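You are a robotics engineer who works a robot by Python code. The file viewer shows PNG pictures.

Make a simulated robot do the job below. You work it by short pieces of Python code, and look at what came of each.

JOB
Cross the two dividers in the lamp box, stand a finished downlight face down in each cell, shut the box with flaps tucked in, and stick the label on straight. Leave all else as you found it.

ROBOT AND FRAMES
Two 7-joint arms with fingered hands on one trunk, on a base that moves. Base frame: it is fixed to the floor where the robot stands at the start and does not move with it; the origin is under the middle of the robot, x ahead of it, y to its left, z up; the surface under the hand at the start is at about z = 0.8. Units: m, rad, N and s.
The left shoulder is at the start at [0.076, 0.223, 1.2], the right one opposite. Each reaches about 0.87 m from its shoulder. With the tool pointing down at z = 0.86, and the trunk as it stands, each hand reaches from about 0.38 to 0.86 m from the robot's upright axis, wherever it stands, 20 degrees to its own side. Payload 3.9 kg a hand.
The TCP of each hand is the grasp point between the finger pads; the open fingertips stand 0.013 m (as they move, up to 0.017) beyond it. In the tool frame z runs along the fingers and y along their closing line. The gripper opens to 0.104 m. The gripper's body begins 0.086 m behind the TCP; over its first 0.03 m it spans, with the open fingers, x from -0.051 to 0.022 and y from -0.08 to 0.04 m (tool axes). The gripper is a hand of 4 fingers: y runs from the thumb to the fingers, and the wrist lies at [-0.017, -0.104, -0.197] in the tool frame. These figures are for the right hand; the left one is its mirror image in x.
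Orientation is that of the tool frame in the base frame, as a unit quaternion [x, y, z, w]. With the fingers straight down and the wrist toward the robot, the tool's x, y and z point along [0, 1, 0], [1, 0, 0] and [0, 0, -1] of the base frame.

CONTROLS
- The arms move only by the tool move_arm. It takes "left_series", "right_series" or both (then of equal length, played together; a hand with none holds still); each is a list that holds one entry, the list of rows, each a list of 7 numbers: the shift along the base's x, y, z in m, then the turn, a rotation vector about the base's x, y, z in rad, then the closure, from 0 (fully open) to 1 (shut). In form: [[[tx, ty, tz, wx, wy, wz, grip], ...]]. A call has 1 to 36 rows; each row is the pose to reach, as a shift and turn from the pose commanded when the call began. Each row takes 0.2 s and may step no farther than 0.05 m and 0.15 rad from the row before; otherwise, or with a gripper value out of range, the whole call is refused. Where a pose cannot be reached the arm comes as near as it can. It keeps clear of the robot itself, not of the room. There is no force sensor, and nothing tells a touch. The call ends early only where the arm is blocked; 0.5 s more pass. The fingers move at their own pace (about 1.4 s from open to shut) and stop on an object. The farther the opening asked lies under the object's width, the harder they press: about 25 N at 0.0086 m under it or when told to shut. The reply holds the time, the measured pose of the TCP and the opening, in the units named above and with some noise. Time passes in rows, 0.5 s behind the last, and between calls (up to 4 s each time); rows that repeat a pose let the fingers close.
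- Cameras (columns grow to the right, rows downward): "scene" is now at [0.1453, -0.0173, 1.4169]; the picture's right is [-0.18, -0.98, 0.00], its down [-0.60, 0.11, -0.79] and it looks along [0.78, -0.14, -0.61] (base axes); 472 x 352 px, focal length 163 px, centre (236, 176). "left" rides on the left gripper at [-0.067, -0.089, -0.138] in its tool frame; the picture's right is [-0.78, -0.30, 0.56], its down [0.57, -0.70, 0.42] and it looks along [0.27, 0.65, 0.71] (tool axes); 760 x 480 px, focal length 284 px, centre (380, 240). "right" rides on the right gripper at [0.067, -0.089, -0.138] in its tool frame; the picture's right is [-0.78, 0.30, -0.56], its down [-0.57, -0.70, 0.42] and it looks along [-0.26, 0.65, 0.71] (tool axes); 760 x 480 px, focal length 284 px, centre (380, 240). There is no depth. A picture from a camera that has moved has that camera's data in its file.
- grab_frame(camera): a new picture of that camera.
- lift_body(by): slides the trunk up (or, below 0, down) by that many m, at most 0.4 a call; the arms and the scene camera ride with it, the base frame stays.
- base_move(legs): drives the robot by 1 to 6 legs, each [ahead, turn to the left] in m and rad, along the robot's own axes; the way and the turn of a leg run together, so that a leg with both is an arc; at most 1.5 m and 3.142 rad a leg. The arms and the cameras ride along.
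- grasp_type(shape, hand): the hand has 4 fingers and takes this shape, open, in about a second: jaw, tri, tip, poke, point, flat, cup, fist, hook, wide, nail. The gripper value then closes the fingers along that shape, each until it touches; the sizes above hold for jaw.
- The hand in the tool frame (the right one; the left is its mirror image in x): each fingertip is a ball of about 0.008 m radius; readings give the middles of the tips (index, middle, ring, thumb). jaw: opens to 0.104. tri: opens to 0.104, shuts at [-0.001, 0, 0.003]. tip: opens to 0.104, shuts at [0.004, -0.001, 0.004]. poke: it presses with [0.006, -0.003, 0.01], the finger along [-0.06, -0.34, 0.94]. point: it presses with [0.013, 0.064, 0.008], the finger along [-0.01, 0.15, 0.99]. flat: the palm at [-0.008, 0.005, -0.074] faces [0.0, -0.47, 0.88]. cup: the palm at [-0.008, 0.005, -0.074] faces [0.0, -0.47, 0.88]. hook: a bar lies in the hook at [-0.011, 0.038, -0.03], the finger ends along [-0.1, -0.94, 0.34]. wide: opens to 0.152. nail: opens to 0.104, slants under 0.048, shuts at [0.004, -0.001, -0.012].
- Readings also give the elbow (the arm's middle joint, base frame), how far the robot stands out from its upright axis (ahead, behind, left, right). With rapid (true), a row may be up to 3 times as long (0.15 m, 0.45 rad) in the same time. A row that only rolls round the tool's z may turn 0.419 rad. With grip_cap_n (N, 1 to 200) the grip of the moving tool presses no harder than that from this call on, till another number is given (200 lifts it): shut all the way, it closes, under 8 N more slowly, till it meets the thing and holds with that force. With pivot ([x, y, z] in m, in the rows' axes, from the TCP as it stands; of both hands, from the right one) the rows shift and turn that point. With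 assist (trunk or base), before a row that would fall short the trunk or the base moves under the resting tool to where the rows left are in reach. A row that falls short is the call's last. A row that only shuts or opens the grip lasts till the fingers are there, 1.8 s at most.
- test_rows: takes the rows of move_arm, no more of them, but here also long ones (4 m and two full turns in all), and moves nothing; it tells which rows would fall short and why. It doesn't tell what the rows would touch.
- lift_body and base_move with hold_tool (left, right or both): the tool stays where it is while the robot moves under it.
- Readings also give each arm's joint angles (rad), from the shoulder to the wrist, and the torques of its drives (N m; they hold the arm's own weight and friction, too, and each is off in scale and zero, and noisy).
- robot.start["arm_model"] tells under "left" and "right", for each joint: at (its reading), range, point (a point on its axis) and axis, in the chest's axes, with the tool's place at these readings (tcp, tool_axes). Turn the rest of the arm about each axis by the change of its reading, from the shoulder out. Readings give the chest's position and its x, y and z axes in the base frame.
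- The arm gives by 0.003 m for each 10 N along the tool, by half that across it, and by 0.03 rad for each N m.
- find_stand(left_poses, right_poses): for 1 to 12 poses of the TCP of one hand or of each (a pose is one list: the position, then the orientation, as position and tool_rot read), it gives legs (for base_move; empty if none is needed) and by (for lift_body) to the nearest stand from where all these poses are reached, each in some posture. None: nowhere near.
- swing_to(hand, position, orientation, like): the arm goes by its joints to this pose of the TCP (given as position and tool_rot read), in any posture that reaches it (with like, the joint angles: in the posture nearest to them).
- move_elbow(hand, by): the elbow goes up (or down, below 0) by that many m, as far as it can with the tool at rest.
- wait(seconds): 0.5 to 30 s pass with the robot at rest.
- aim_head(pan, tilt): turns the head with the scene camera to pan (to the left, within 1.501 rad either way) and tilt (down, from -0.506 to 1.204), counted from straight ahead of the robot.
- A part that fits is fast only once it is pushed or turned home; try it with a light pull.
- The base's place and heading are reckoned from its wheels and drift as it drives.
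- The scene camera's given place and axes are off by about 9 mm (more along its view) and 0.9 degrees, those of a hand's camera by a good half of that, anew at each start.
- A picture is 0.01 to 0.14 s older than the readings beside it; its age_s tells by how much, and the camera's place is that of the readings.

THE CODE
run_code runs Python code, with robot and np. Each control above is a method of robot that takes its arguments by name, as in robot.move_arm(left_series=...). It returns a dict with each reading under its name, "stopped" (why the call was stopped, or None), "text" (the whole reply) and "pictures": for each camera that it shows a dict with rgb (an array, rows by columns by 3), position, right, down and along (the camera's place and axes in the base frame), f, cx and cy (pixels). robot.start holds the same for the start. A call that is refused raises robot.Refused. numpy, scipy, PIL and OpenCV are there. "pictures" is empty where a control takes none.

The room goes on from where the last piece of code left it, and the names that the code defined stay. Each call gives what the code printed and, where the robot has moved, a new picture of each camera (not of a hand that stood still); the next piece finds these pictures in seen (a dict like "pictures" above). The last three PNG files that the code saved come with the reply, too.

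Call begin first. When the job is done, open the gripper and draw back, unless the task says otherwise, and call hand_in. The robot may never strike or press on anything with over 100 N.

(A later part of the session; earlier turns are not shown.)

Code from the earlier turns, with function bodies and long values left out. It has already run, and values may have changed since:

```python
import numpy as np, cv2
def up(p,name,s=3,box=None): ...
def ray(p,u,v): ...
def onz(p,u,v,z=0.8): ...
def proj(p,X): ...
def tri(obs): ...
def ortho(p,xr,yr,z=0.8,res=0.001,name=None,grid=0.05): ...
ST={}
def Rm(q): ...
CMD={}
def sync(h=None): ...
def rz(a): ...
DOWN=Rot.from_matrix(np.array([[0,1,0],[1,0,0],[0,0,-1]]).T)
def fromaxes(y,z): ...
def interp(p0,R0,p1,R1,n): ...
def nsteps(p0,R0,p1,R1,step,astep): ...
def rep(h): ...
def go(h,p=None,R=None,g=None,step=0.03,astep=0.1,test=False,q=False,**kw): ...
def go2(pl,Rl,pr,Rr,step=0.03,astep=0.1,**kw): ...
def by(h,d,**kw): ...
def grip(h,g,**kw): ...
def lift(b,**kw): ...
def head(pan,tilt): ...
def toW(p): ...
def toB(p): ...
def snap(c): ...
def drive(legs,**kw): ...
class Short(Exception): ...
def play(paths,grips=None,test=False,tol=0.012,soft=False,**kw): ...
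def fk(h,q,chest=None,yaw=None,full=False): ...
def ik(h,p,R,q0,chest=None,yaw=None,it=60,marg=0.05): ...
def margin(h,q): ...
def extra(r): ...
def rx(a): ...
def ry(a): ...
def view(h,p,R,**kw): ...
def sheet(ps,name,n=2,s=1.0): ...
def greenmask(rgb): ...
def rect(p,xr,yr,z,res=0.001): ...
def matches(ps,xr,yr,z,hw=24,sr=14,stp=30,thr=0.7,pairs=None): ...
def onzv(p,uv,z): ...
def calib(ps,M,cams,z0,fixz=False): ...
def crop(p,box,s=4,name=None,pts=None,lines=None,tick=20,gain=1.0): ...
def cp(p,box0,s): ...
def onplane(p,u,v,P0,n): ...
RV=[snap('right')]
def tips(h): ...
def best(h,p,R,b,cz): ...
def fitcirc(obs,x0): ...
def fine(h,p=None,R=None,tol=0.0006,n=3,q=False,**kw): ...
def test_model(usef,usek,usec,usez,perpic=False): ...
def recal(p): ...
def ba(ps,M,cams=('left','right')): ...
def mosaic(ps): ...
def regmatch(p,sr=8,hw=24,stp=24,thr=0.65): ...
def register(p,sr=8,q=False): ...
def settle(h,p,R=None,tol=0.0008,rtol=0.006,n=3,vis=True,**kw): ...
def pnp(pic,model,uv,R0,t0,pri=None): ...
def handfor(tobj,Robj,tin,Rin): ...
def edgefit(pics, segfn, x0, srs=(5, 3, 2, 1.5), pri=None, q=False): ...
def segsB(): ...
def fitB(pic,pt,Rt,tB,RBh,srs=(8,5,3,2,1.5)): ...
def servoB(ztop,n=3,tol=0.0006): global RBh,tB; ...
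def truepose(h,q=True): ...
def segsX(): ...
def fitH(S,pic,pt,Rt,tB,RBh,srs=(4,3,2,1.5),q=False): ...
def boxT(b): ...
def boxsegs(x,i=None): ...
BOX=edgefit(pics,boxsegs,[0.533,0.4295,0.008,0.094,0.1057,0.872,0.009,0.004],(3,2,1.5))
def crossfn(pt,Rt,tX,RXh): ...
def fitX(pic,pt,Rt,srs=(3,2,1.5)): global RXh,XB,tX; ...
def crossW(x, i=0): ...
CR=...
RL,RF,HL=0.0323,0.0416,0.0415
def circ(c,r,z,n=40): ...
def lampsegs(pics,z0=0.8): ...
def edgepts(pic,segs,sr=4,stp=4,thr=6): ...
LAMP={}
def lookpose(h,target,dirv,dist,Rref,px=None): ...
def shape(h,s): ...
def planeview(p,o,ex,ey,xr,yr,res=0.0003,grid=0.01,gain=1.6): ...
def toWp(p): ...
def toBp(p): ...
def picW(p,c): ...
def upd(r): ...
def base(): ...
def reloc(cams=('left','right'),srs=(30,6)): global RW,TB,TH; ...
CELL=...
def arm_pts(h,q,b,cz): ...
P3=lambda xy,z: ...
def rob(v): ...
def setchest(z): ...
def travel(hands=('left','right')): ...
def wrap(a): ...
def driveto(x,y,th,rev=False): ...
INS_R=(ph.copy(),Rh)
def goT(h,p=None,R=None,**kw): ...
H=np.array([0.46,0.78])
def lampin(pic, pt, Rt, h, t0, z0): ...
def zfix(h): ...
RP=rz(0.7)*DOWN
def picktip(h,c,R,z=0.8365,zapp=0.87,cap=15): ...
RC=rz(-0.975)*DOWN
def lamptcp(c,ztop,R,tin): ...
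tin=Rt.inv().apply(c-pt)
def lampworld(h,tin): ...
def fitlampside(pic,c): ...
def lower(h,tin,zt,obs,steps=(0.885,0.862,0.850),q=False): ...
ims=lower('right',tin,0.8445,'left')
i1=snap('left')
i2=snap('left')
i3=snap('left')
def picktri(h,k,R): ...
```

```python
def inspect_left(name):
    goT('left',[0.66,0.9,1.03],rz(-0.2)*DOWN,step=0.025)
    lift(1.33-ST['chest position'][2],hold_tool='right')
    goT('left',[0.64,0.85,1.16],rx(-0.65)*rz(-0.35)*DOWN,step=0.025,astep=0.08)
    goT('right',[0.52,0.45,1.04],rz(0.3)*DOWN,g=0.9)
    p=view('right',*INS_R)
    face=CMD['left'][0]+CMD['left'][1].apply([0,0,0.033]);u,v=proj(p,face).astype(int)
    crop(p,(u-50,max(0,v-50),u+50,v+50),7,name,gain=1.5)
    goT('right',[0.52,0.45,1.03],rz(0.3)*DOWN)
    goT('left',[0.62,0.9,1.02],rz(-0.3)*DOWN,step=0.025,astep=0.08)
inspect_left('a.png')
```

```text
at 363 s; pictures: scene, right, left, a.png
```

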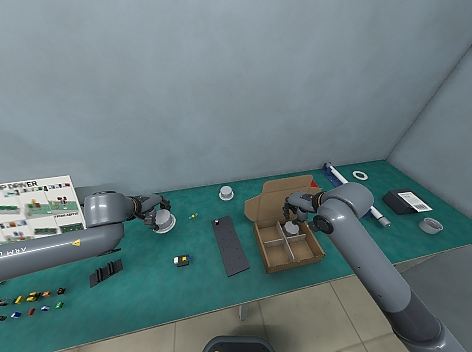

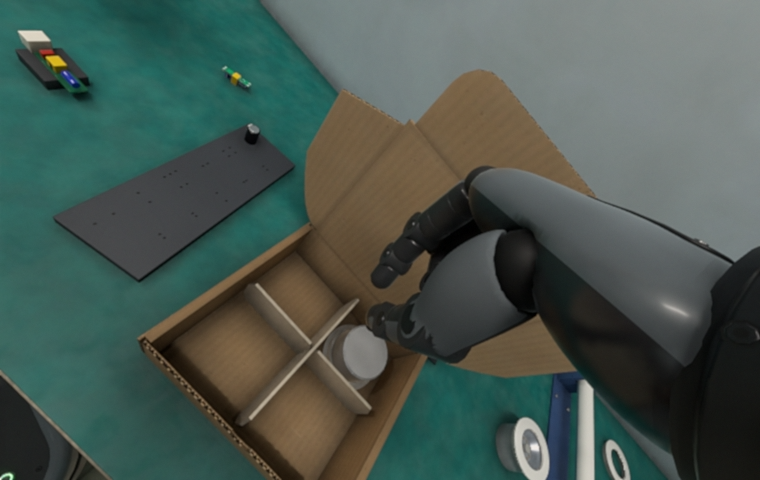

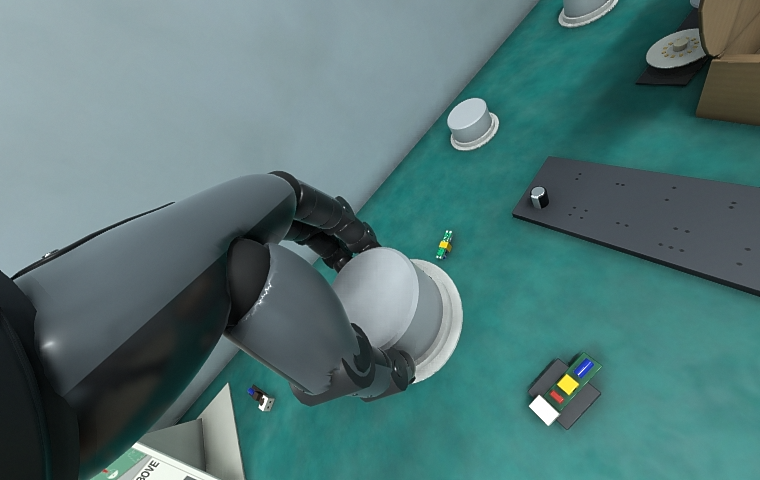

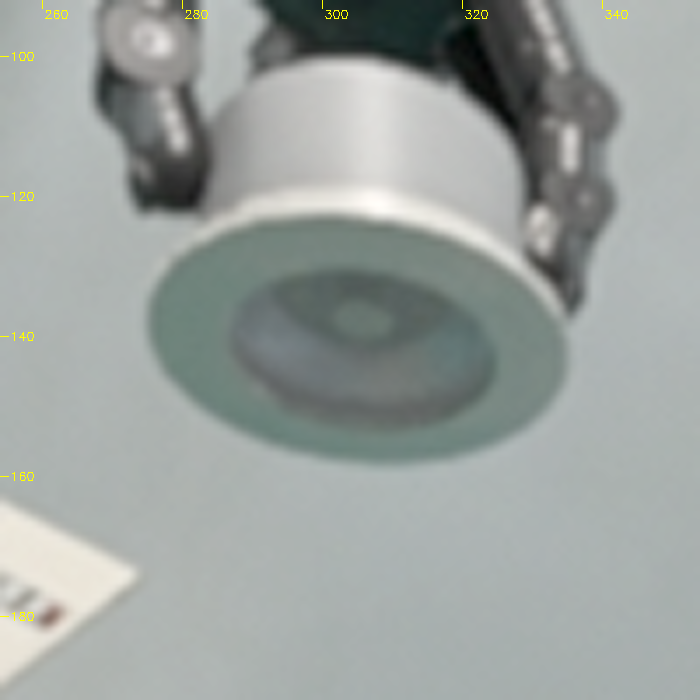

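```python
def setdown_left():
    goT('left',P3(H,0.90),rz(-0.6)*DOWN,step=0.02,astep=0.08)
    pt,Rt,p=truepose('left');c,tl,S=lampin(p,pt,Rt,'left',[0,-0.001,-0.0095],0);ti=Rt.inv().apply(c-pt);print(c,tl,ti)
    goT('left',P3(H,0.839),step=0.012)
    z=zfix('left')[2];by('left',[0,0,0.8415+ti[2]-z],step=0.003)
    grip('left',0.2)
    by('left',[0,0,0.07],step=0.015,q=True)
    goT('left',[0.62,1.0,0.98],rz(0.0)*DOWN)
setdown_left()
goT('right',[0.5,0.62,0.98],rz(0.6)*DOWN,g=0.15)
goT('right',P3(H,0.91),RP)
pt,Rt,p=truepose('right',q=False)
Hc=edgefit([p],lampsegs([p]),H,(5,3,2));print(Hc)
tin,p,S=picktip('right',Hc,RP)
by('right',[0,0,0.08],step=0.015,q=True)
goT('right',[0.52,0.58,0.93],rz(-0.2)*DOWN,step=0.02,astep=0.08)
goT('right',lamptcp(CELL['RL']-[0.04,0],0.925,RC,tin),RC,step=0.02,astep=0.08)
OBS_L=([0.58,0.79,1.0],rz(-1.1)*ry(-0.2)*DOWN)
goT('left',*OBS_L,g=0.8)
settle('right',lamptcp(CELL['RL']-[0.0015,0],0.905,RC,tin),RC,vis=False,n=1,step=0.01,tol=0.0012)
c=lampworld('right',tin);pl=register(snap('left'));pr=snap('right')
c2=fitlampside(pl,c);print(c,c2)
c3,tl,S=lampin(pr,ST['right_position'],Rm(ST['right_tool_rot']),'right',tin,0);print(c3,tl)
crop(pl,(380,20,620,220),5,'a.png',gain=1.3,lines=[circ(c,RF,c[2]-HL+0.001)]+list(crossW(CR)))
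crop(pr,(150,130,480,440),3,'b.png',gain=1.6,lines=list(crossW(CR))+list(boxsegs(BOX)))
```

```text
edgefit n 48 med 0.17 inl 0.98
[0.4614 0.7778 0.9101] [0.0252 0.006 ] [-0.0021  0.0013 -0.0097]
left pos [0.4622 0.7802 0.8322] err mm [ 2.2  0.2 -1. ] roterr [0.003 0.005 0.001] w 0.0548 t 367.9
left pos [0.462  0.7798 0.8327] err mm [ 2.  -0.2 -0.5] roterr [0.003 0.005 0.001] w 0.0829 t 369.4
reg n 111 dp mm [-1.4 -0.4  1.3] med 0.36
edgefit n 82 med 0.26 inl 0.96
[0.4612 0.7788]
settled right [0.4643 0.7739 0.8695] err mm [-0.7 -1.6 -0.5] rot [-0.01   0.002  0.007] n 2
at [ 0.  -0.3  0.5]
right pos [0.464  0.7754 0.8358] err mm [-1.1 -0.1 -0.7] roterr [-0.005  0.003  0.005] w 0.0586 t 381.7
0.0578 [[0.0099, 0.0353, 0.0049], [-0.011, -0.0027, -0.0548], [-0.03, -0.0062, -0.0625], [-0.0016, -0.0391, 0.003]]
edgefit n 46 med 0.16 inl 1.0
lamp [0.462  0.7786 0.8542] tilt [-0.0014  0.0213] in hand [ 0.0047 -0.0004 -0.0053] 0.0591 [[0.0099, 0.0353, 0.0049], [-0.0111, -0.0025, -0.0566], [-0.0297, -0.0038, -0.0646], [0.0002, -0.0391, 0.0028]]
settled right [0.5767 0.4822 0.8986] err mm [-1.   0.6 -1.1] rot [-0.003  0.001  0.003] n 1
reg n 71 dp mm [-0.6 -1.1  0.4] med 0.18
edgefit n 28 med 0.24 inl 0.93
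[0.5804 0.4851 0.9039] [0.5803 0.4868 0.9058]
edgefit n 44 med 0.11 inl 1.0
[0.5809 0.4852 0.9043] [ 0.0227 -0.0106]
at 396 s; pictures: scene, right, left, a.png, b.png
```

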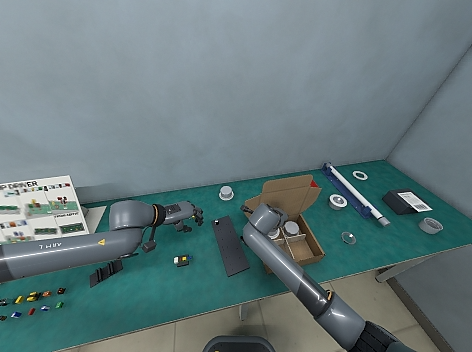

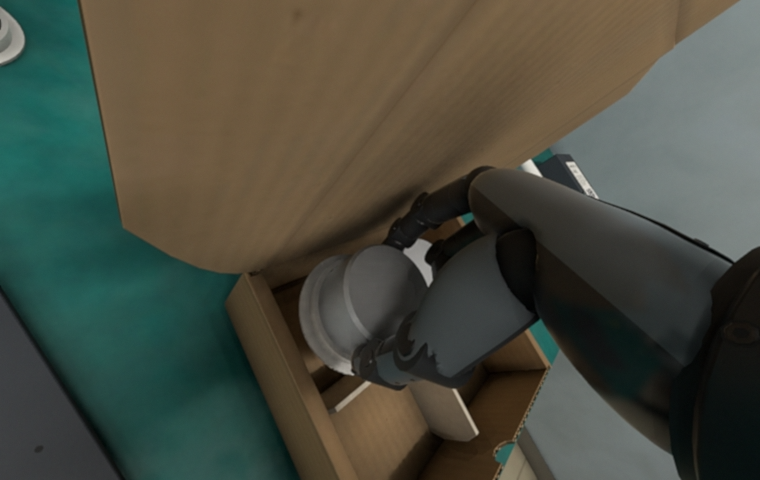

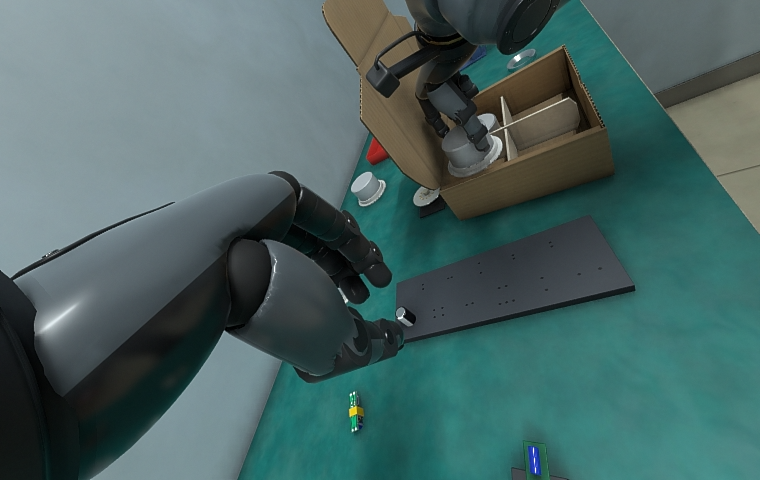

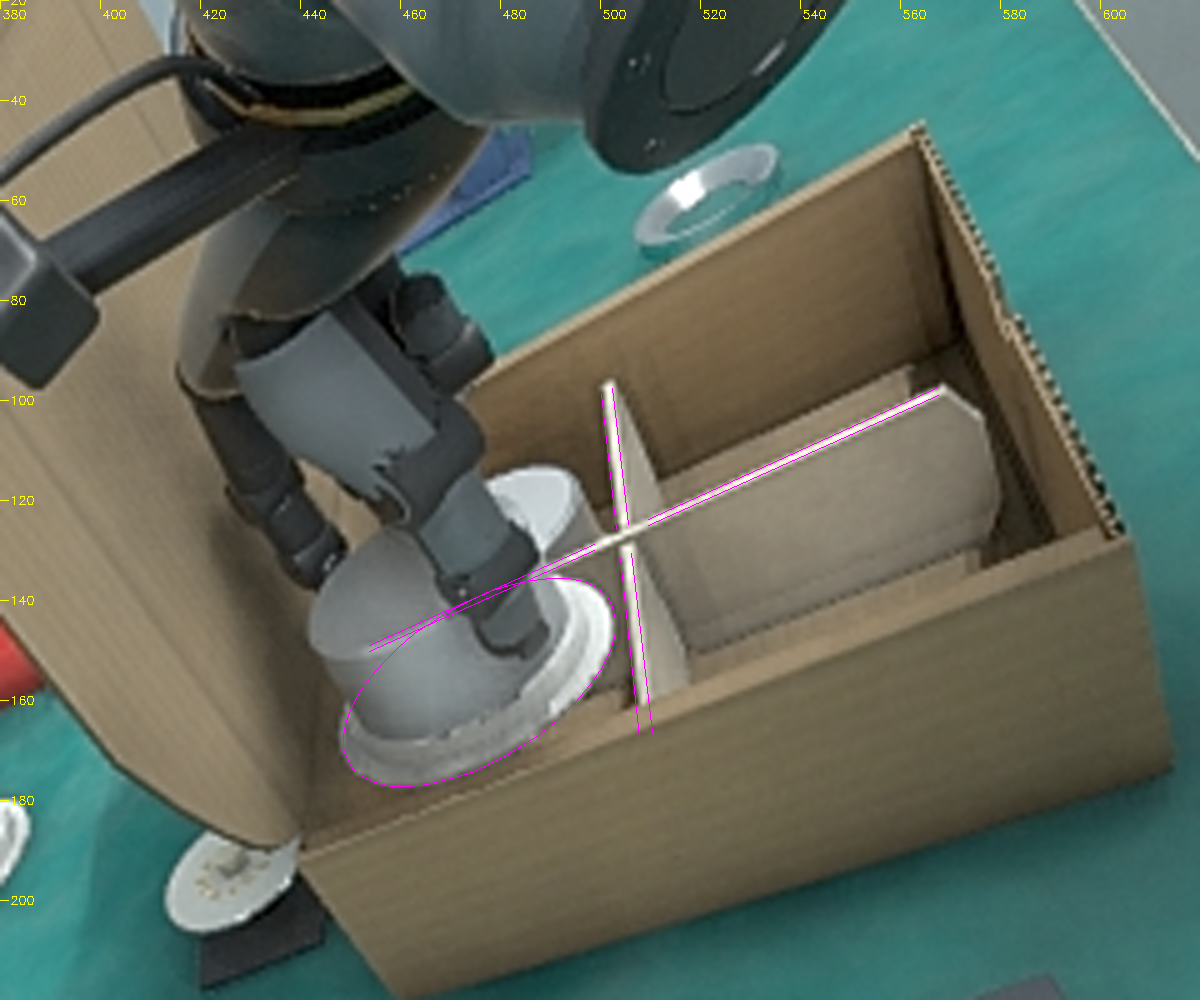

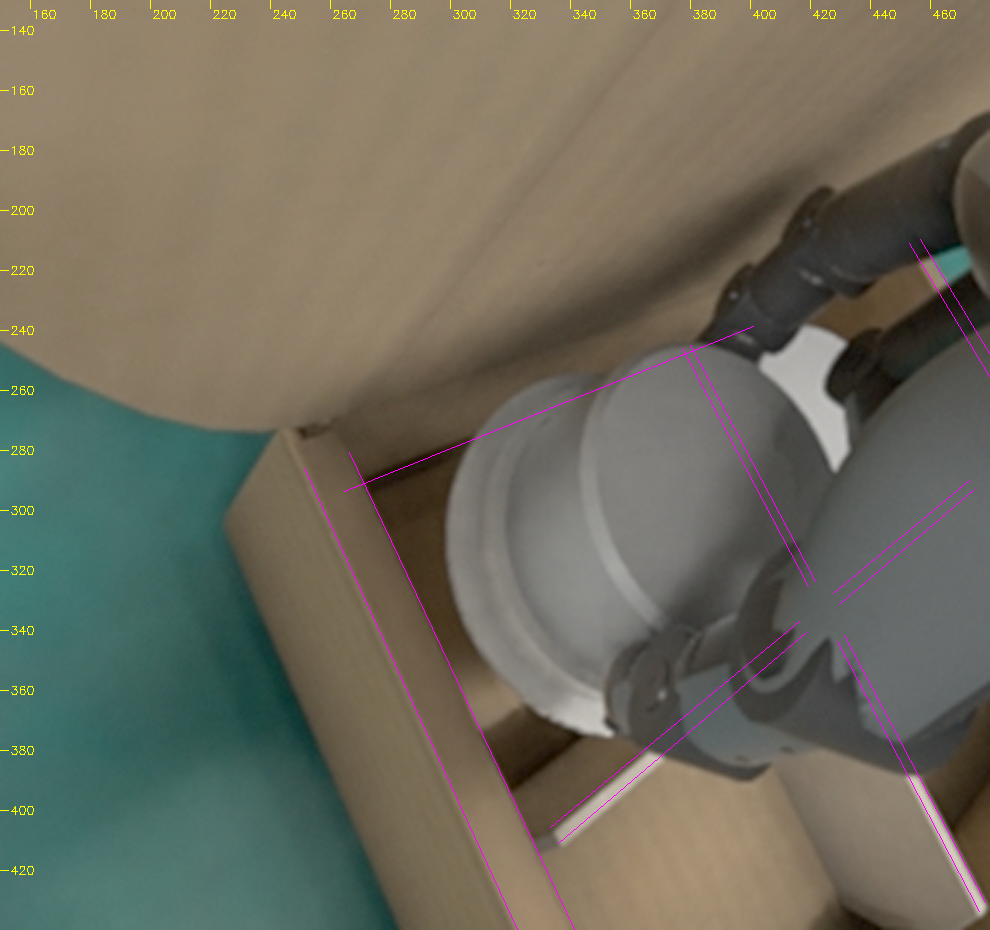

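```python
by('right',[0.002,-0.001,0])
ims=lower('right',tin,0.8445,'left',steps=(0.898,0.885,0.862,0.850))
sheet([crop(q,(380,40,620,240),2.6,gain=1.3) for q in ims],'a.png',2)
```

```text
right pos [0.5804 0.4815 0.8991] err mm [ 0.6  1.  -0.6] roterr [-0.003  0.001  0.003] w 0.0585 t 396.4
edgefit n 45 med 0.12 inl 1.0
[0.5844 0.4842 0.8972] tilt [ 0.0195 -0.0113] inhand [ 0.0042  0.0003 -0.004 ] err [ 1.1  1.5 -0.2] [10.43, -2.43, 2.69, 8.04]
edgefit n 45 med 0.17 inl 0.89
[0.5831 0.4846 0.8852] tilt [ 0.0158 -0.0126] inhand [ 0.0046 -0.001  -0.0057] err [ 0.1  0.7 -0.4] [11.53, -3.41, 3.13, 7.84]
edgefit n 38 med 0.17 inl 0.95
[0.5819 0.4843 0.8619] tilt [ 0.0186 -0.0073] inhand [ 0.0032 -0.0011 -0.0073] err [ 0.1  1.1 -2.6] [10.87, -3.14, 2.44, 8.16]
edgefit n 30 med 0.14 inl 0.97
[0.5839 0.485  0.8508] tilt [ 0.0198 -0.0019] inhand [ 0.0057 -0.0003 -0.0041] err [-0.3  1.  -0.6] [10.98, -3.26, 2.65, 8.19]
at 400 s; pictures: scene, right, a.png
```

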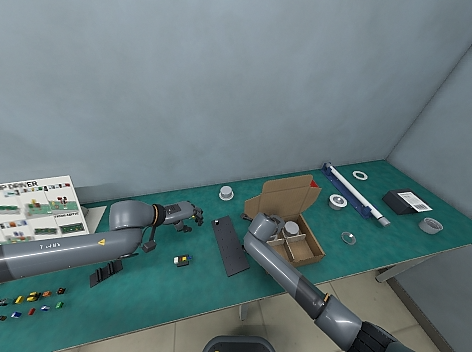

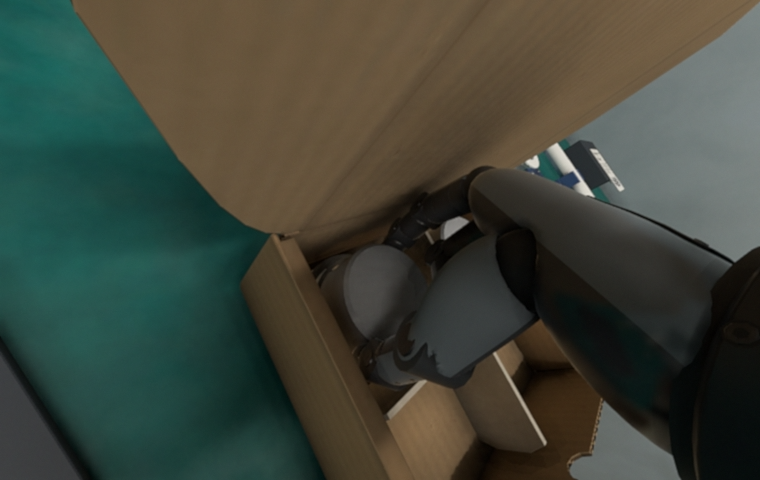

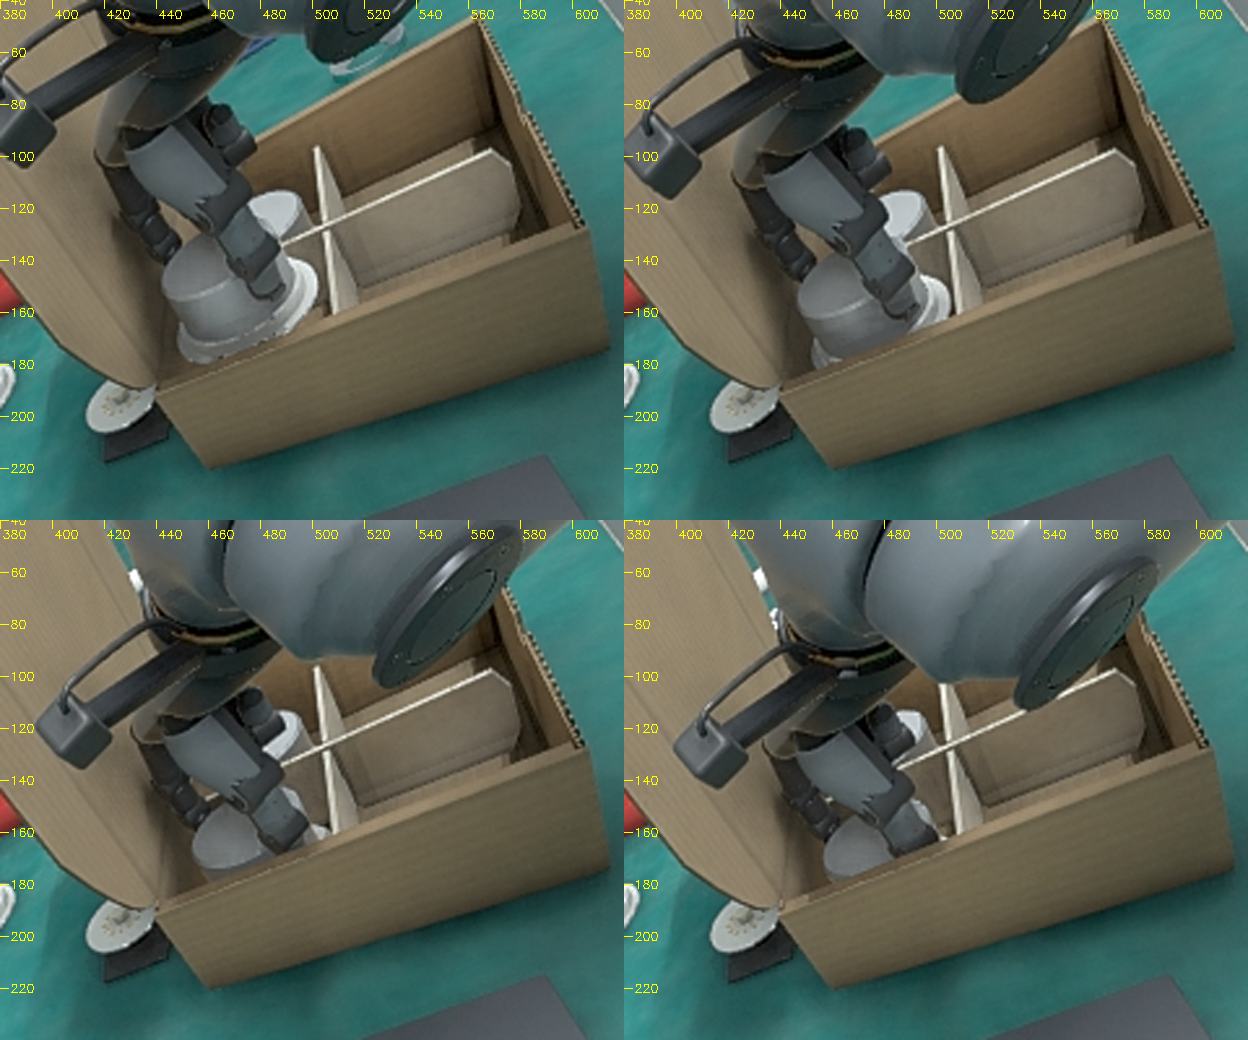

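```python
def seat(h,dz,away):
    by(h,[0,0,-dz/2],step=0.002,q=True);print(ST[h+'_joint torques'])
    by(h,[0,0,-dz/2],step=0.002);print(ST[h+'_joint torques'])
    grip(h,0.375);upd(robot.wait(seconds=0.5))
    by(h,[0,0,0.02],step=0.005,q=True)
    by(h,[away*0.1,0,0.03],step=0.008,q=True)
    by(h,[away,0,0.04],step=0.015,q=True)
seat('right',0.006,-0.04)
pr=snap('right');crop(pr,(150,130,520,480),2.5,'a.png',gain=1.6)
goT('right',[0.52,0.33,1.10],rz(-0.4)*DOWN)
goT('left',[0.68,0.82,1.07],rz(-0.4)*DOWN,g=0.15)
setchest(1.20)
R3=rz(-0.4)*DOWN
print(go('left',P3(LAMP[3]+[-0.03,0.1],0.93),R3,test=True))
q,e=ik('left',np.array(P3(LAMP[3],0.833)),R3,ST['left_joint angles']);print(q,e,fk('left',q,full=True)[2])
```

```text
[10.63, -2.78, 2.25, 7.79, -1.7, 0.18, 0.07]
right pos [0.5799 0.4807 0.8398] err mm [ 0.1  0.1 -1.5] roterr [-0.002 -0.001  0.003] w 0.0585 t 401.5
[11.36, -3.07, 2.33, 7.73, -1.67, 0.17, 0.08]
right pos [0.5801 0.4809 0.8399] err mm [ 0.4  0.3 -1.4] roterr [-0.002 -0.001  0.003] w 0.0667 t 402.6
every row is in reach
[ 1.2167  0.2924 -1.3207  0.6403  1.0519 -0.6829  0.5936] 0.00018871307973681336 [[0.191  0.8601 1.2024]
 [0.2232 0.9203 1.2153]
 [0.3046 0.9119 1.1863]
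 [0.4907 0.8628 1.117 ]
 [0.5843 0.8116 1.0793]
 [0.7865 0.6927 1.0295]
 [0.817  0.6798 0.9856]]
at 413 s; pictures: scene, right, left, a.png
```

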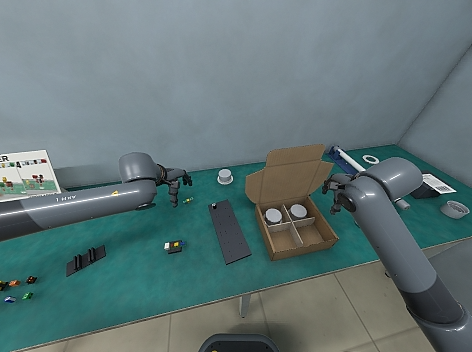

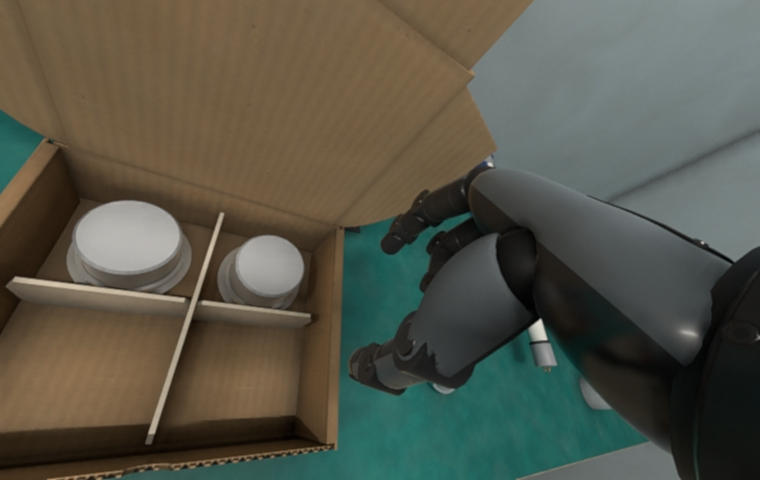

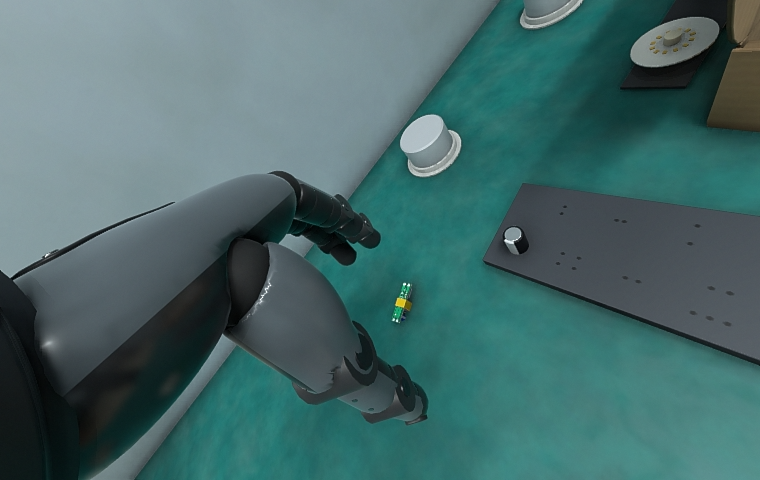

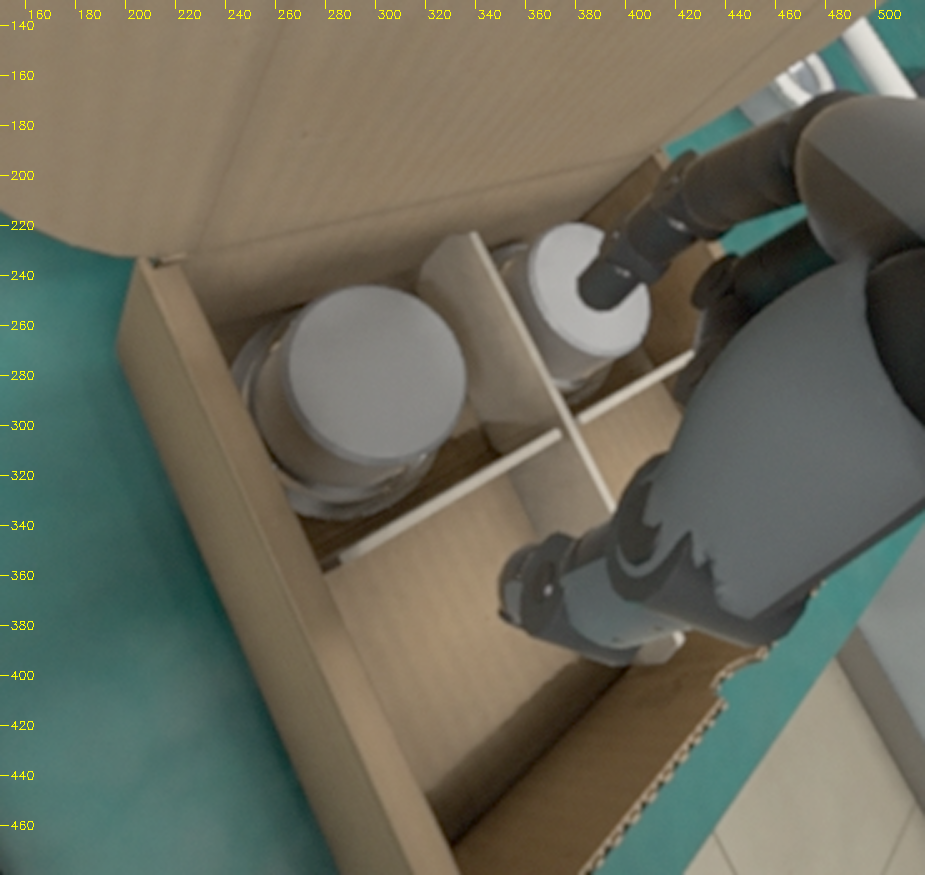

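```python
goT('left',P3(LAMP[3]+[-0.03,0.1],0.93),R3)
picktri('left',3,R3)
goT('left',[0.80,0.78,0.95],step=0.02)
inspect_left('a.png')
```

```text
settled left [0.8758 0.6376 0.9006] err mm [-0.5  1.1  0.6] rot [ 0.001 -0.001 -0.002] n 1
edgefit n 87 med 0.22 inl 0.99
[0.8748 0.637 ]
settled left [0.8745 0.6376 0.8657] err mm [-0.3  0.5  0.7] rot [ 0.001 -0.001 -0.002] n 1
left pos [0.8766 0.6371 0.8339] err mm [1.7 0.1 1.4] roterr [ 0.001 -0.001 -0.002] w 0.0888 t 419.6
left pos [0.8766 0.6372 0.834 ] err mm [1.8 0.2 1.5] roterr [ 0.001 -0.001 -0.002] w 0.0577 t 420.9
0.056 [[-0.0105, 0.0371, 0.0042], [0.0107, 0.0369, 0.0039], [0.0296, -0.0059, -0.0629], [-0.0004, -0.0355, 0.0031]]
0.0552
at 443 s; pictures: scene, right, left, a.png
```

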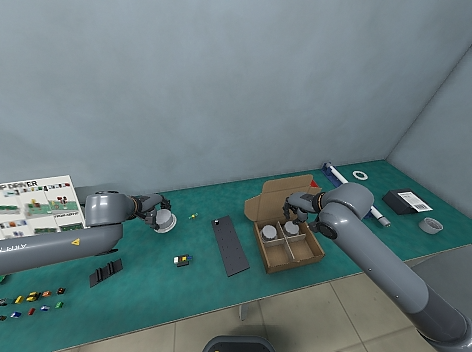

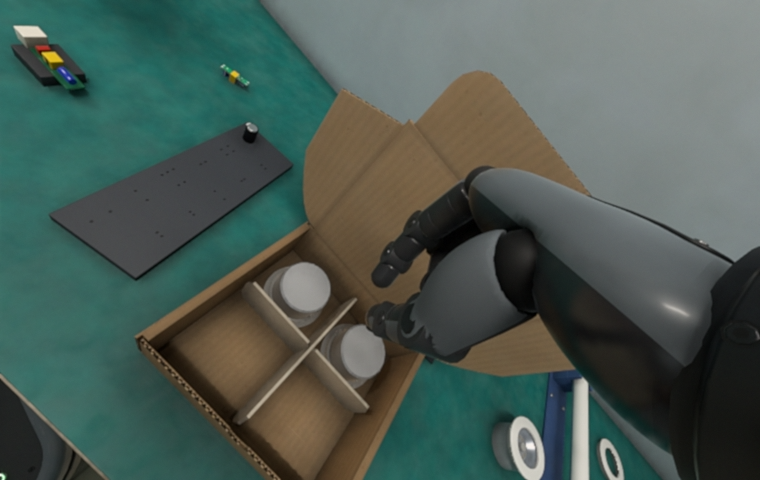

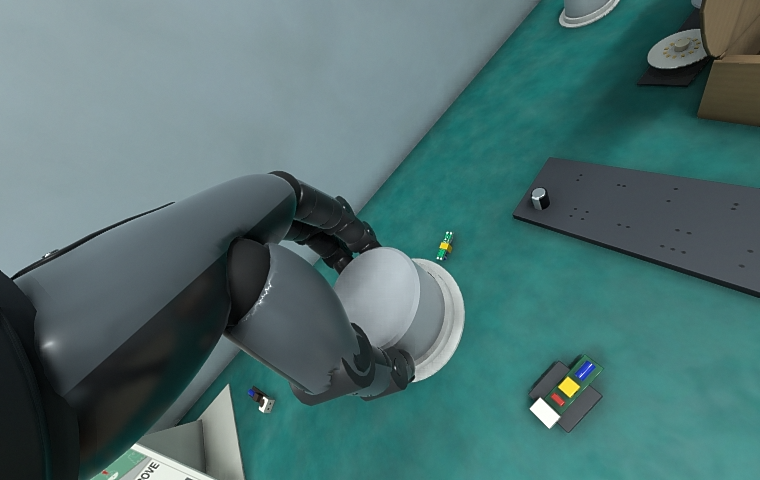

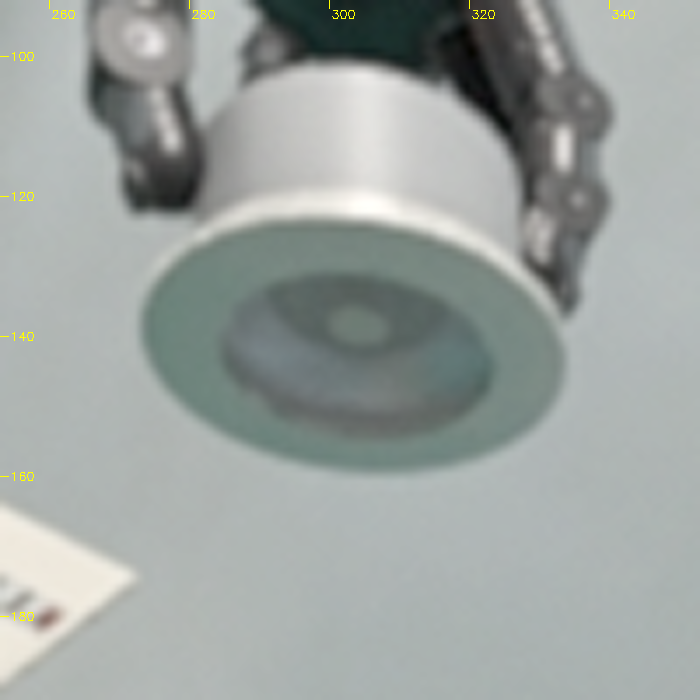

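```python
setdown_left()
goT('right',[0.5,0.62,0.98],rz(0.6)*DOWN,g=0.15)
goT('right',P3(H,0.91),RP)
pt,Rt,p=truepose('right',q=False)
Hc=edgefit([p],lampsegs([p]),H,(5,3,2));print(Hc)
tin,p,S=picktip('right',Hc,RP)
by('right',[0,0,0.08],step=0.015,q=True)
CELL['FL']=np.array([0.4882,0.4845]);CELL['FR']=np.array([0.4888,0.3778])
RCF=rz(0.70)*DOWN
goT('right',lamptcp(CELL['FL'],0.93,RCF,tin),RCF,step=0.02,astep=0.08)
OBS_L=([0.56,0.78,0.99],rz(-1.1)*ry(-0.2)*DOWN)
goT('left',*OBS_L,g=0.8)
settle('right',lamptcp(CELL['FL'],0.905,RCF,tin),RCF,vis=True,n=1,step=0.01,tol=0.0012)
c=lampworld('right',tin);pl=register(snap('left'));pr=snap('right')
c2=fitlampside(pl,c);print(c,c2)
c3,tl,S=lampin(pr,ST['right_position'],Rm(ST['right_tool_rot']),'right',tin,0);print(c3,tl)
crop(pl,(400,0,660,220),4,'a.png',gain=1.3,lines=[circ(c,RF,c[2]-HL+0.001)]+list(crossW(CR)))
```

```text
edgefit n 48 med 0.16 inl 0.98
[0.4622 0.7775 0.91  ] [0.0145 0.0167] [-0.0021  0.0014 -0.0083]
left pos [0.4614 0.7792 0.8346] err mm [ 1.4 -0.8  1.3] roterr [ 0.004 -0.002 -0.003] w 0.0548 t 447.9
left pos [0.4616 0.7791 0.8344] err mm [ 1.6 -0.9  1.1] roterr [ 0.004 -0.002 -0.003] w 0.0838 t 449.3
reg n 106 dp mm [-0.8 -0.7 -0.7] med 0.26
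edgefit n 78 med 0.26 inl 0.96
[0.4611 0.7774]
settled right [0.4642 0.7747 0.8694] err mm [-0.7  0.6 -0.6] rot [-0.001 -0.004  0.002] n 2
at [ 0.5 -0.3 -0.3]
right pos [0.4654 0.7723 0.8357] err mm [ 0.5 -1.8 -0.8] roterr [-0.001 -0.004  0.002] w 0.0577 t 461.6
0.0583 [[0.0105, 0.0341, 0.0046], [-0.011, -0.0032, -0.0559], [-0.0297, -0.0057, -0.0628], [-0.0021, -0.0386, 0.0027]]
edgefit n 47 med 0.16 inl 1.0
lamp [0.4613 0.776  0.8548] tilt [-0.0022  0.0174] in hand [ 0.007  -0.001  -0.0052] 0.0586 [[0.0105, 0.0341, 0.0046], [-0.0116, -0.0022, -0.0575], [-0.0295, -0.0044, -0.0645], [0.0013, -0.0384, 0.0028]]
settled right [0.4943 0.4798 0.8999] err mm [0.8 0.  0.1] rot [ 0.003  0.003 -0.008] n 1
reg n 63 dp mm [1.6 1.1 0.5] med 0.2
edgefit n 32 med 0.17 inl 1.0
[0.4879 0.4844 0.9044] [0.4886 0.4832 0.906 ]
edgefit n 46 med 0.17 inl 1.0
[0.4895 0.4837 0.9044] [-0.009   0.0142]
at 474 s; pictures: scene, right, left, a.png
```

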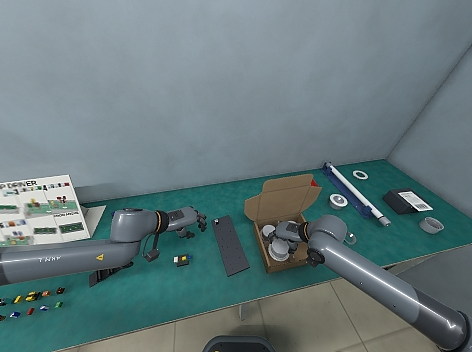

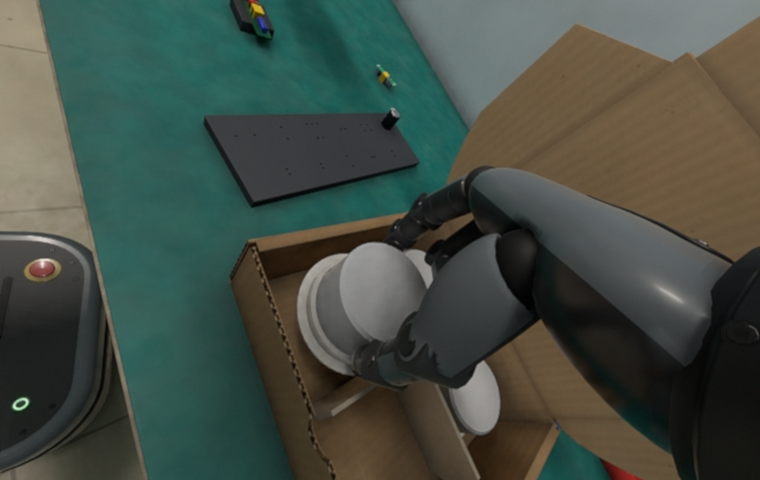

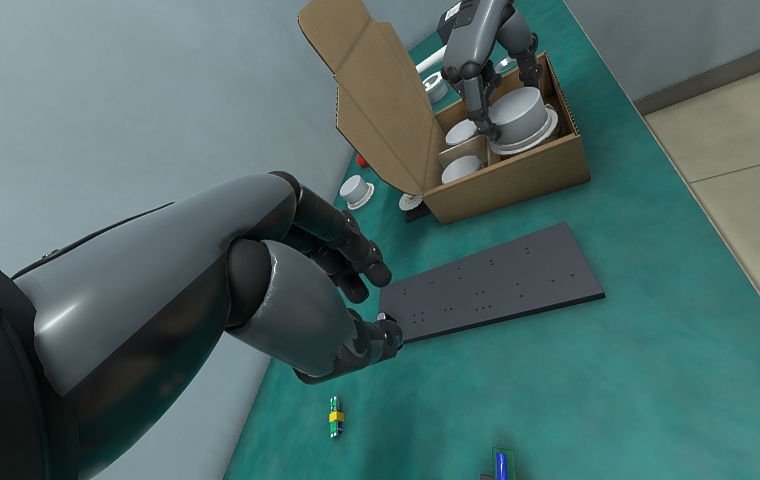

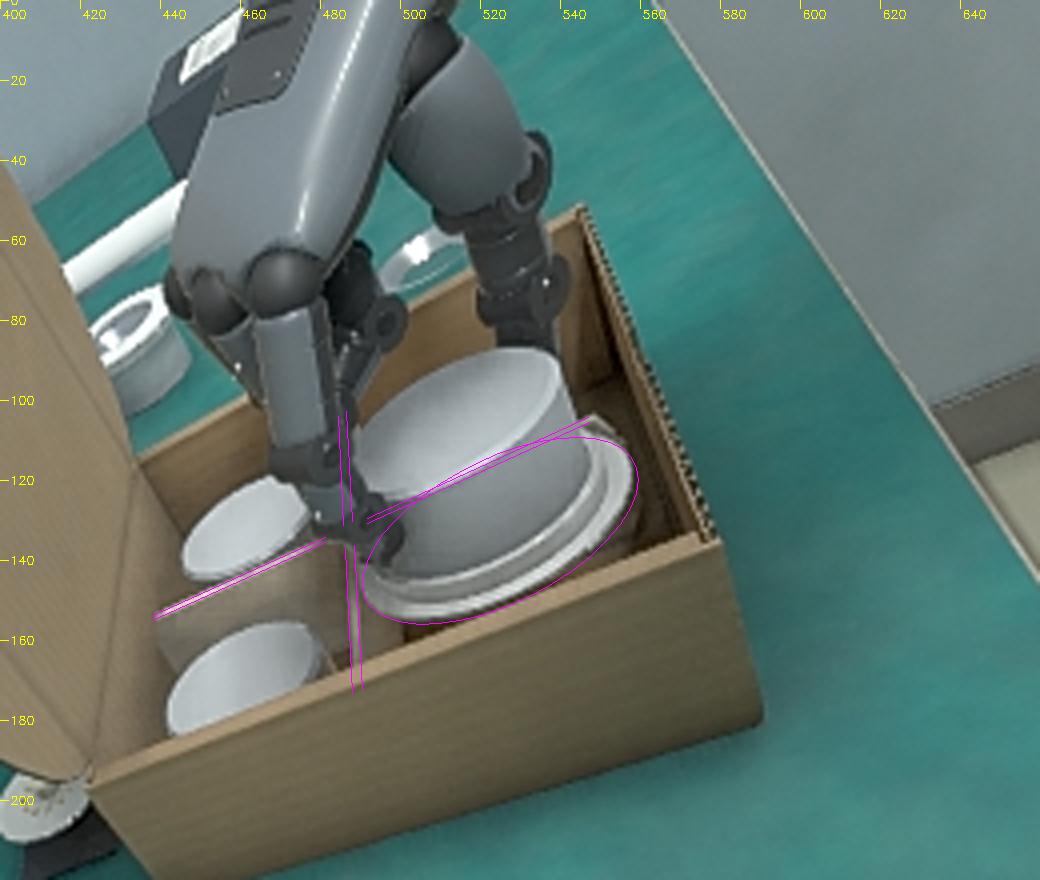

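```python
ims=lower('right',tin,0.8445,'left',steps=(0.898,0.885,0.862,0.850))
c=lampworld('right',tin);print(c)
if c[2]<0.853:
    seat('right',c[2]-0.8443,0.0)
ims.append(snap('left'))
sheet([crop(q,(400,20,640,220),2.6,gain=1.3) for q in ims[1:]],'a.png',2)
```

```text
edgefit n 46 med 0.12 inl 0.98
[0.4876 0.4837 0.898 ] tilt [-0.0086  0.0146] inhand [ 0.0059 -0.0003 -0.0058] err [-1.9 -0.4 -1.2] [7.89, 3.64, 6.69, 6.41]
edgefit n 46 med 0.14 inl 1.0
[0.489  0.4853 0.8853] tilt [-0.0031  0.0135] inhand [ 0.0071  0.0014 -0.0052] err [-1.1 -0.9 -0.8] [8.57, 3.64, 6.18, 6.7]
edgefit n 37 med 0.07 inl 0.97
[0.4885 0.4862 0.863 ] tilt [-0.0055  0.0094] inhand [ 0.0077  0.0019 -0.006 ] err [-1.6 -0.7 -0.6] [8.58, 3.28, 6.19, 6.66]
edgefit n 34 med 0.06 inl 1.0
[0.4886 0.4837 0.849 ] tilt [-0.0038  0.0056] inhand [ 0.0054 -0.0003 -0.005 ] err [-1.2 -0.  -1.4] [7.61, 3.55, 6.02, 6.54]
[0.487  0.4845 0.8493]
[8.56, 3.3, 6.13, 6.79, -0.76, 0.89, -0.02]
right pos [0.4912 0.4806 0.8392] err mm [-2.3  0.8 -1.2] roterr [ 0.003  0.005 -0.008] w 0.0581 t 479.2
[8.71, 3.47, 5.98, 6.78, -0.83, 0.87, 0.08]
right pos [0.4915 0.4807 0.8393] err mm [-2.   0.9 -1.1] roterr [ 0.003  0.003 -0.008] w 0.0675 t 480.3
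at 484 s; pictures: scene, right, a.png
```

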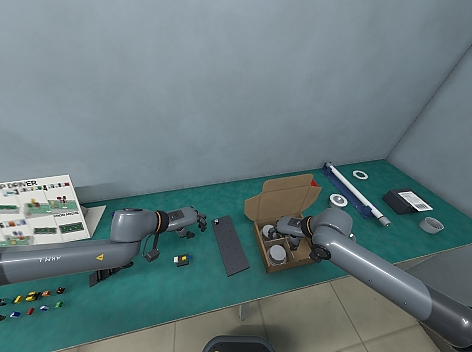

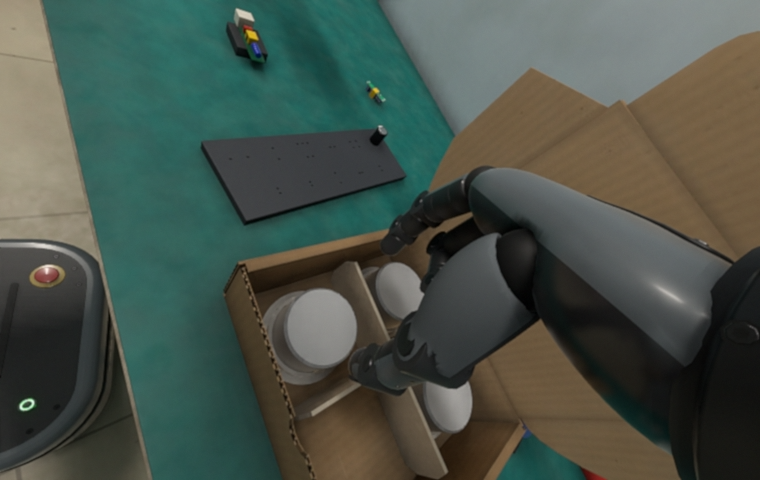

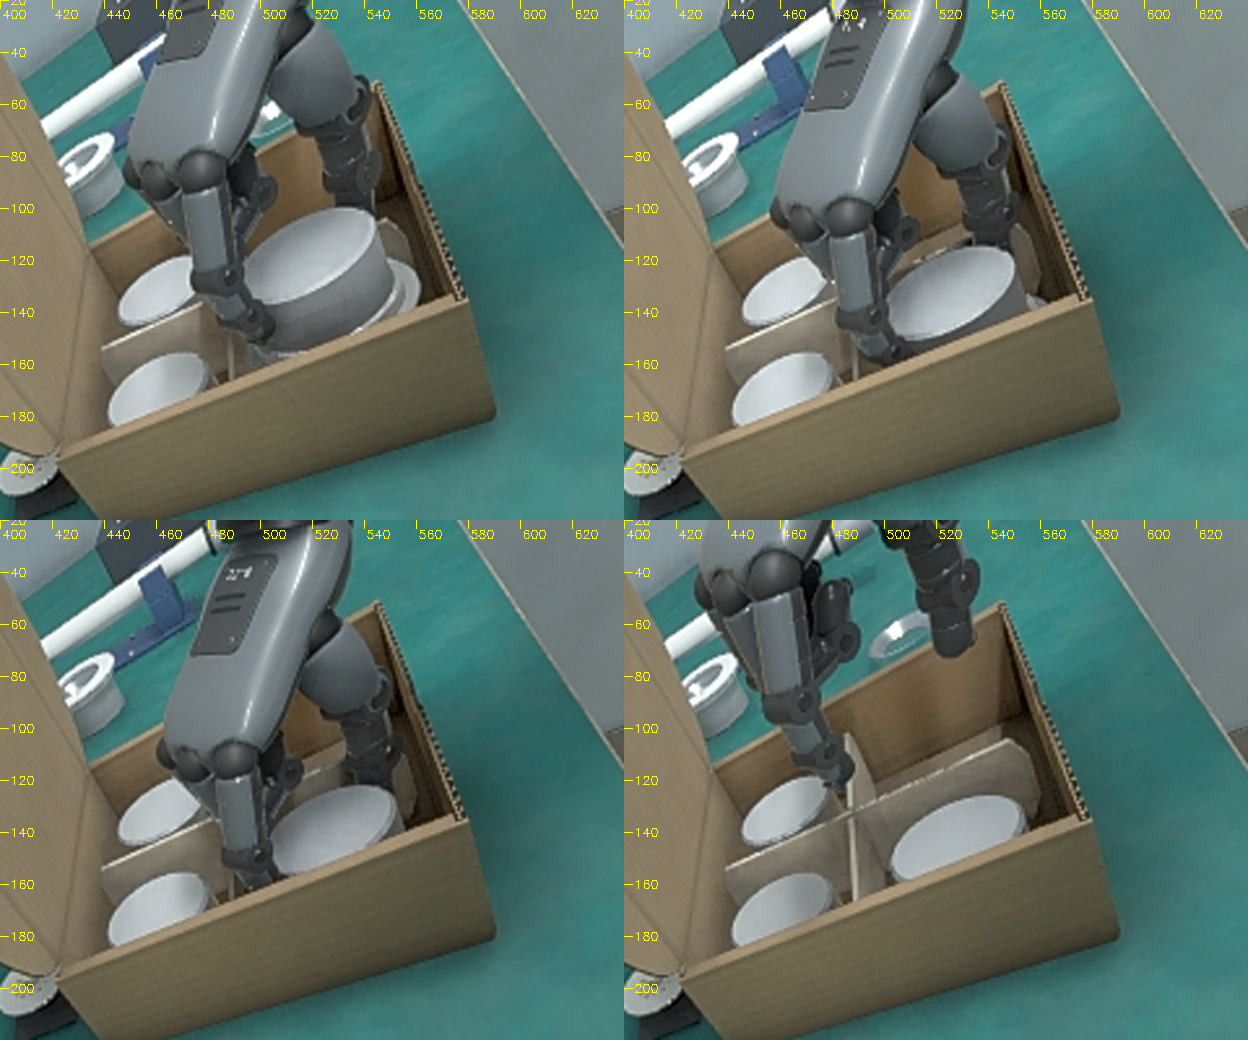

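```python
pl=register(snap('left'))
x0=onz(pl,351,184,0.8415)[:2];print(x0)
pics=[pl,RV[2]];LAMP[4]=edgefit([pl],lampsegs([pl]),x0,(4,3,2));print(LAMP[4])
for b in [(0.11,0.22,0.6),(0.11,0.2,0.5),(0.11,0.15,0.6)]:
    for cz in(1.2,1.25,1.33):
        o=[best('right',p,R,b,cz) for p,R in [(P3(LAMP[4],0.833),rz(0.9)*DOWN),(P3(LAMP[4],0.93),rz(0.9)*DOWN),([0.8,0.2,0.95],rz(0.6)*DOWN),([0.6,0.12,0.97],rz(0.3)*DOWN),(P3(CELL['FR'],0.84),RCF),(P3(CELL['FR'],0.93),RCF),([0.5,0.235,0.84],rz(0.5)*DOWN)]]
        print(b,cz,[float(round(m,2)) for m,q in o])
        if o[0][1] is not None: print(arm_pts('right',o[0][1],b,cz)[[1,3,5]].ravel())
```

```text
reg n 63 dp mm [1.6 1.1 0.5] med 0.21
[0.8626 0.363 ]
edgefit n 36 med 0.18 inl 1.0
[0.8662 0.3652]
(0.11, 0.22, 0.6) 1.2 [1.12, 0.92, 0.53, -1.0, 0.25, -1.0, -1.0]
[0.3032 0.0835 1.2042 0.5493 0.0429 1.0551 0.8144 0.2729 1.0296]
(0.11, 0.22, 0.6) 1.25 [1.11, 1.02, 0.59, -1.0, 0.36, 0.18, -1.0]
[0.3031 0.0835 1.2542 0.5435 0.0573 1.0929 0.8143 0.2729 1.0296]
(0.11, 0.22, 0.6) 1.33 [0.79, 1.15, 0.75, -1.0, 0.56, 0.34, 0.37]
[0.3038 0.0842 1.3349 0.5364 0.1013 1.1615 0.8143 0.2729 1.0297]
(0.11, 0.2, 0.5) 1.2 [1.01, 0.94, 0.61, -1.0, 0.37, 0.23, -1.0]
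[0.2906 0.0468 1.2066 0.543  0.0512 1.0627 0.8143 0.2729 1.0296]
(0.11, 0.2, 0.5) 1.25 [0.9, 1.04, 0.67, -1.0, 0.47, 0.3, 0.2]
[0.2906 0.0469 1.2566 0.5365 0.0698 1.1033 0.8143 0.2729 1.0296]
(0.11, 0.2, 0.5) 1.33 [-1.0, 0.96, 0.8, -1.0, 0.66, 0.44, 0.44]
(0.11, 0.15, 0.6) 1.2 [1.04, 0.94, 0.59, -1.0, 0.43, 0.3, 0.15]
[0.3048 0.0154 1.2063 0.5563 0.036  1.0622 0.8143 0.2729 1.0296]
(0.11, 0.15, 0.6) 1.25 [0.88, 1.04, 0.65, -1.0, 0.49, 0.36, 0.25]
[0.3048 0.0155 1.2563 0.5484 0.0545 1.1027 0.8144 0.2729 1.0296]
(0.11, 0.15, 0.6) 1.33 [-1.0, 0.95, 0.78, -1.0, 0.7, 0.47, 0.47]
at 484 s; pictures: none, as the robot has not moved
```

```python
goT('right',[0.52,0.36,1.08],rz(0.0)*DOWN)
travel(); print(ST['left_position'],ST['right_position'],ST['left_elbow'],ST['right_elbow'],ST['stands out'])
assert min(ST['left_elbow'][2],ST['right_elbow'][2])>1.1
driveto(0.11,0.2,0.5)
```

```text
[0.6149 0.9453 1.1887] [0.4805 0.3012 1.1883] [0.2594 1.2122 1.4159] [0.0663 0.2386 1.2453] [0.526, 0.244, 0.583, 0.562]
stopped in leg 1: the robot was blocked (the scanner: something stands in the base's way); the commanded pose is now the measured one base [ 0.091   0.7229 -0.9605] [0.526, 0.237, 0.583, 0.562]
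stopped in leg 1: the robot was blocked (the scanner: something stands in the base's way); the commanded pose is now the measured one base [0.0923 0.7217 0.4885] [0.526, 0.242, 0.583, 0.562]
at 507 s; pictures: scene, right, left
```

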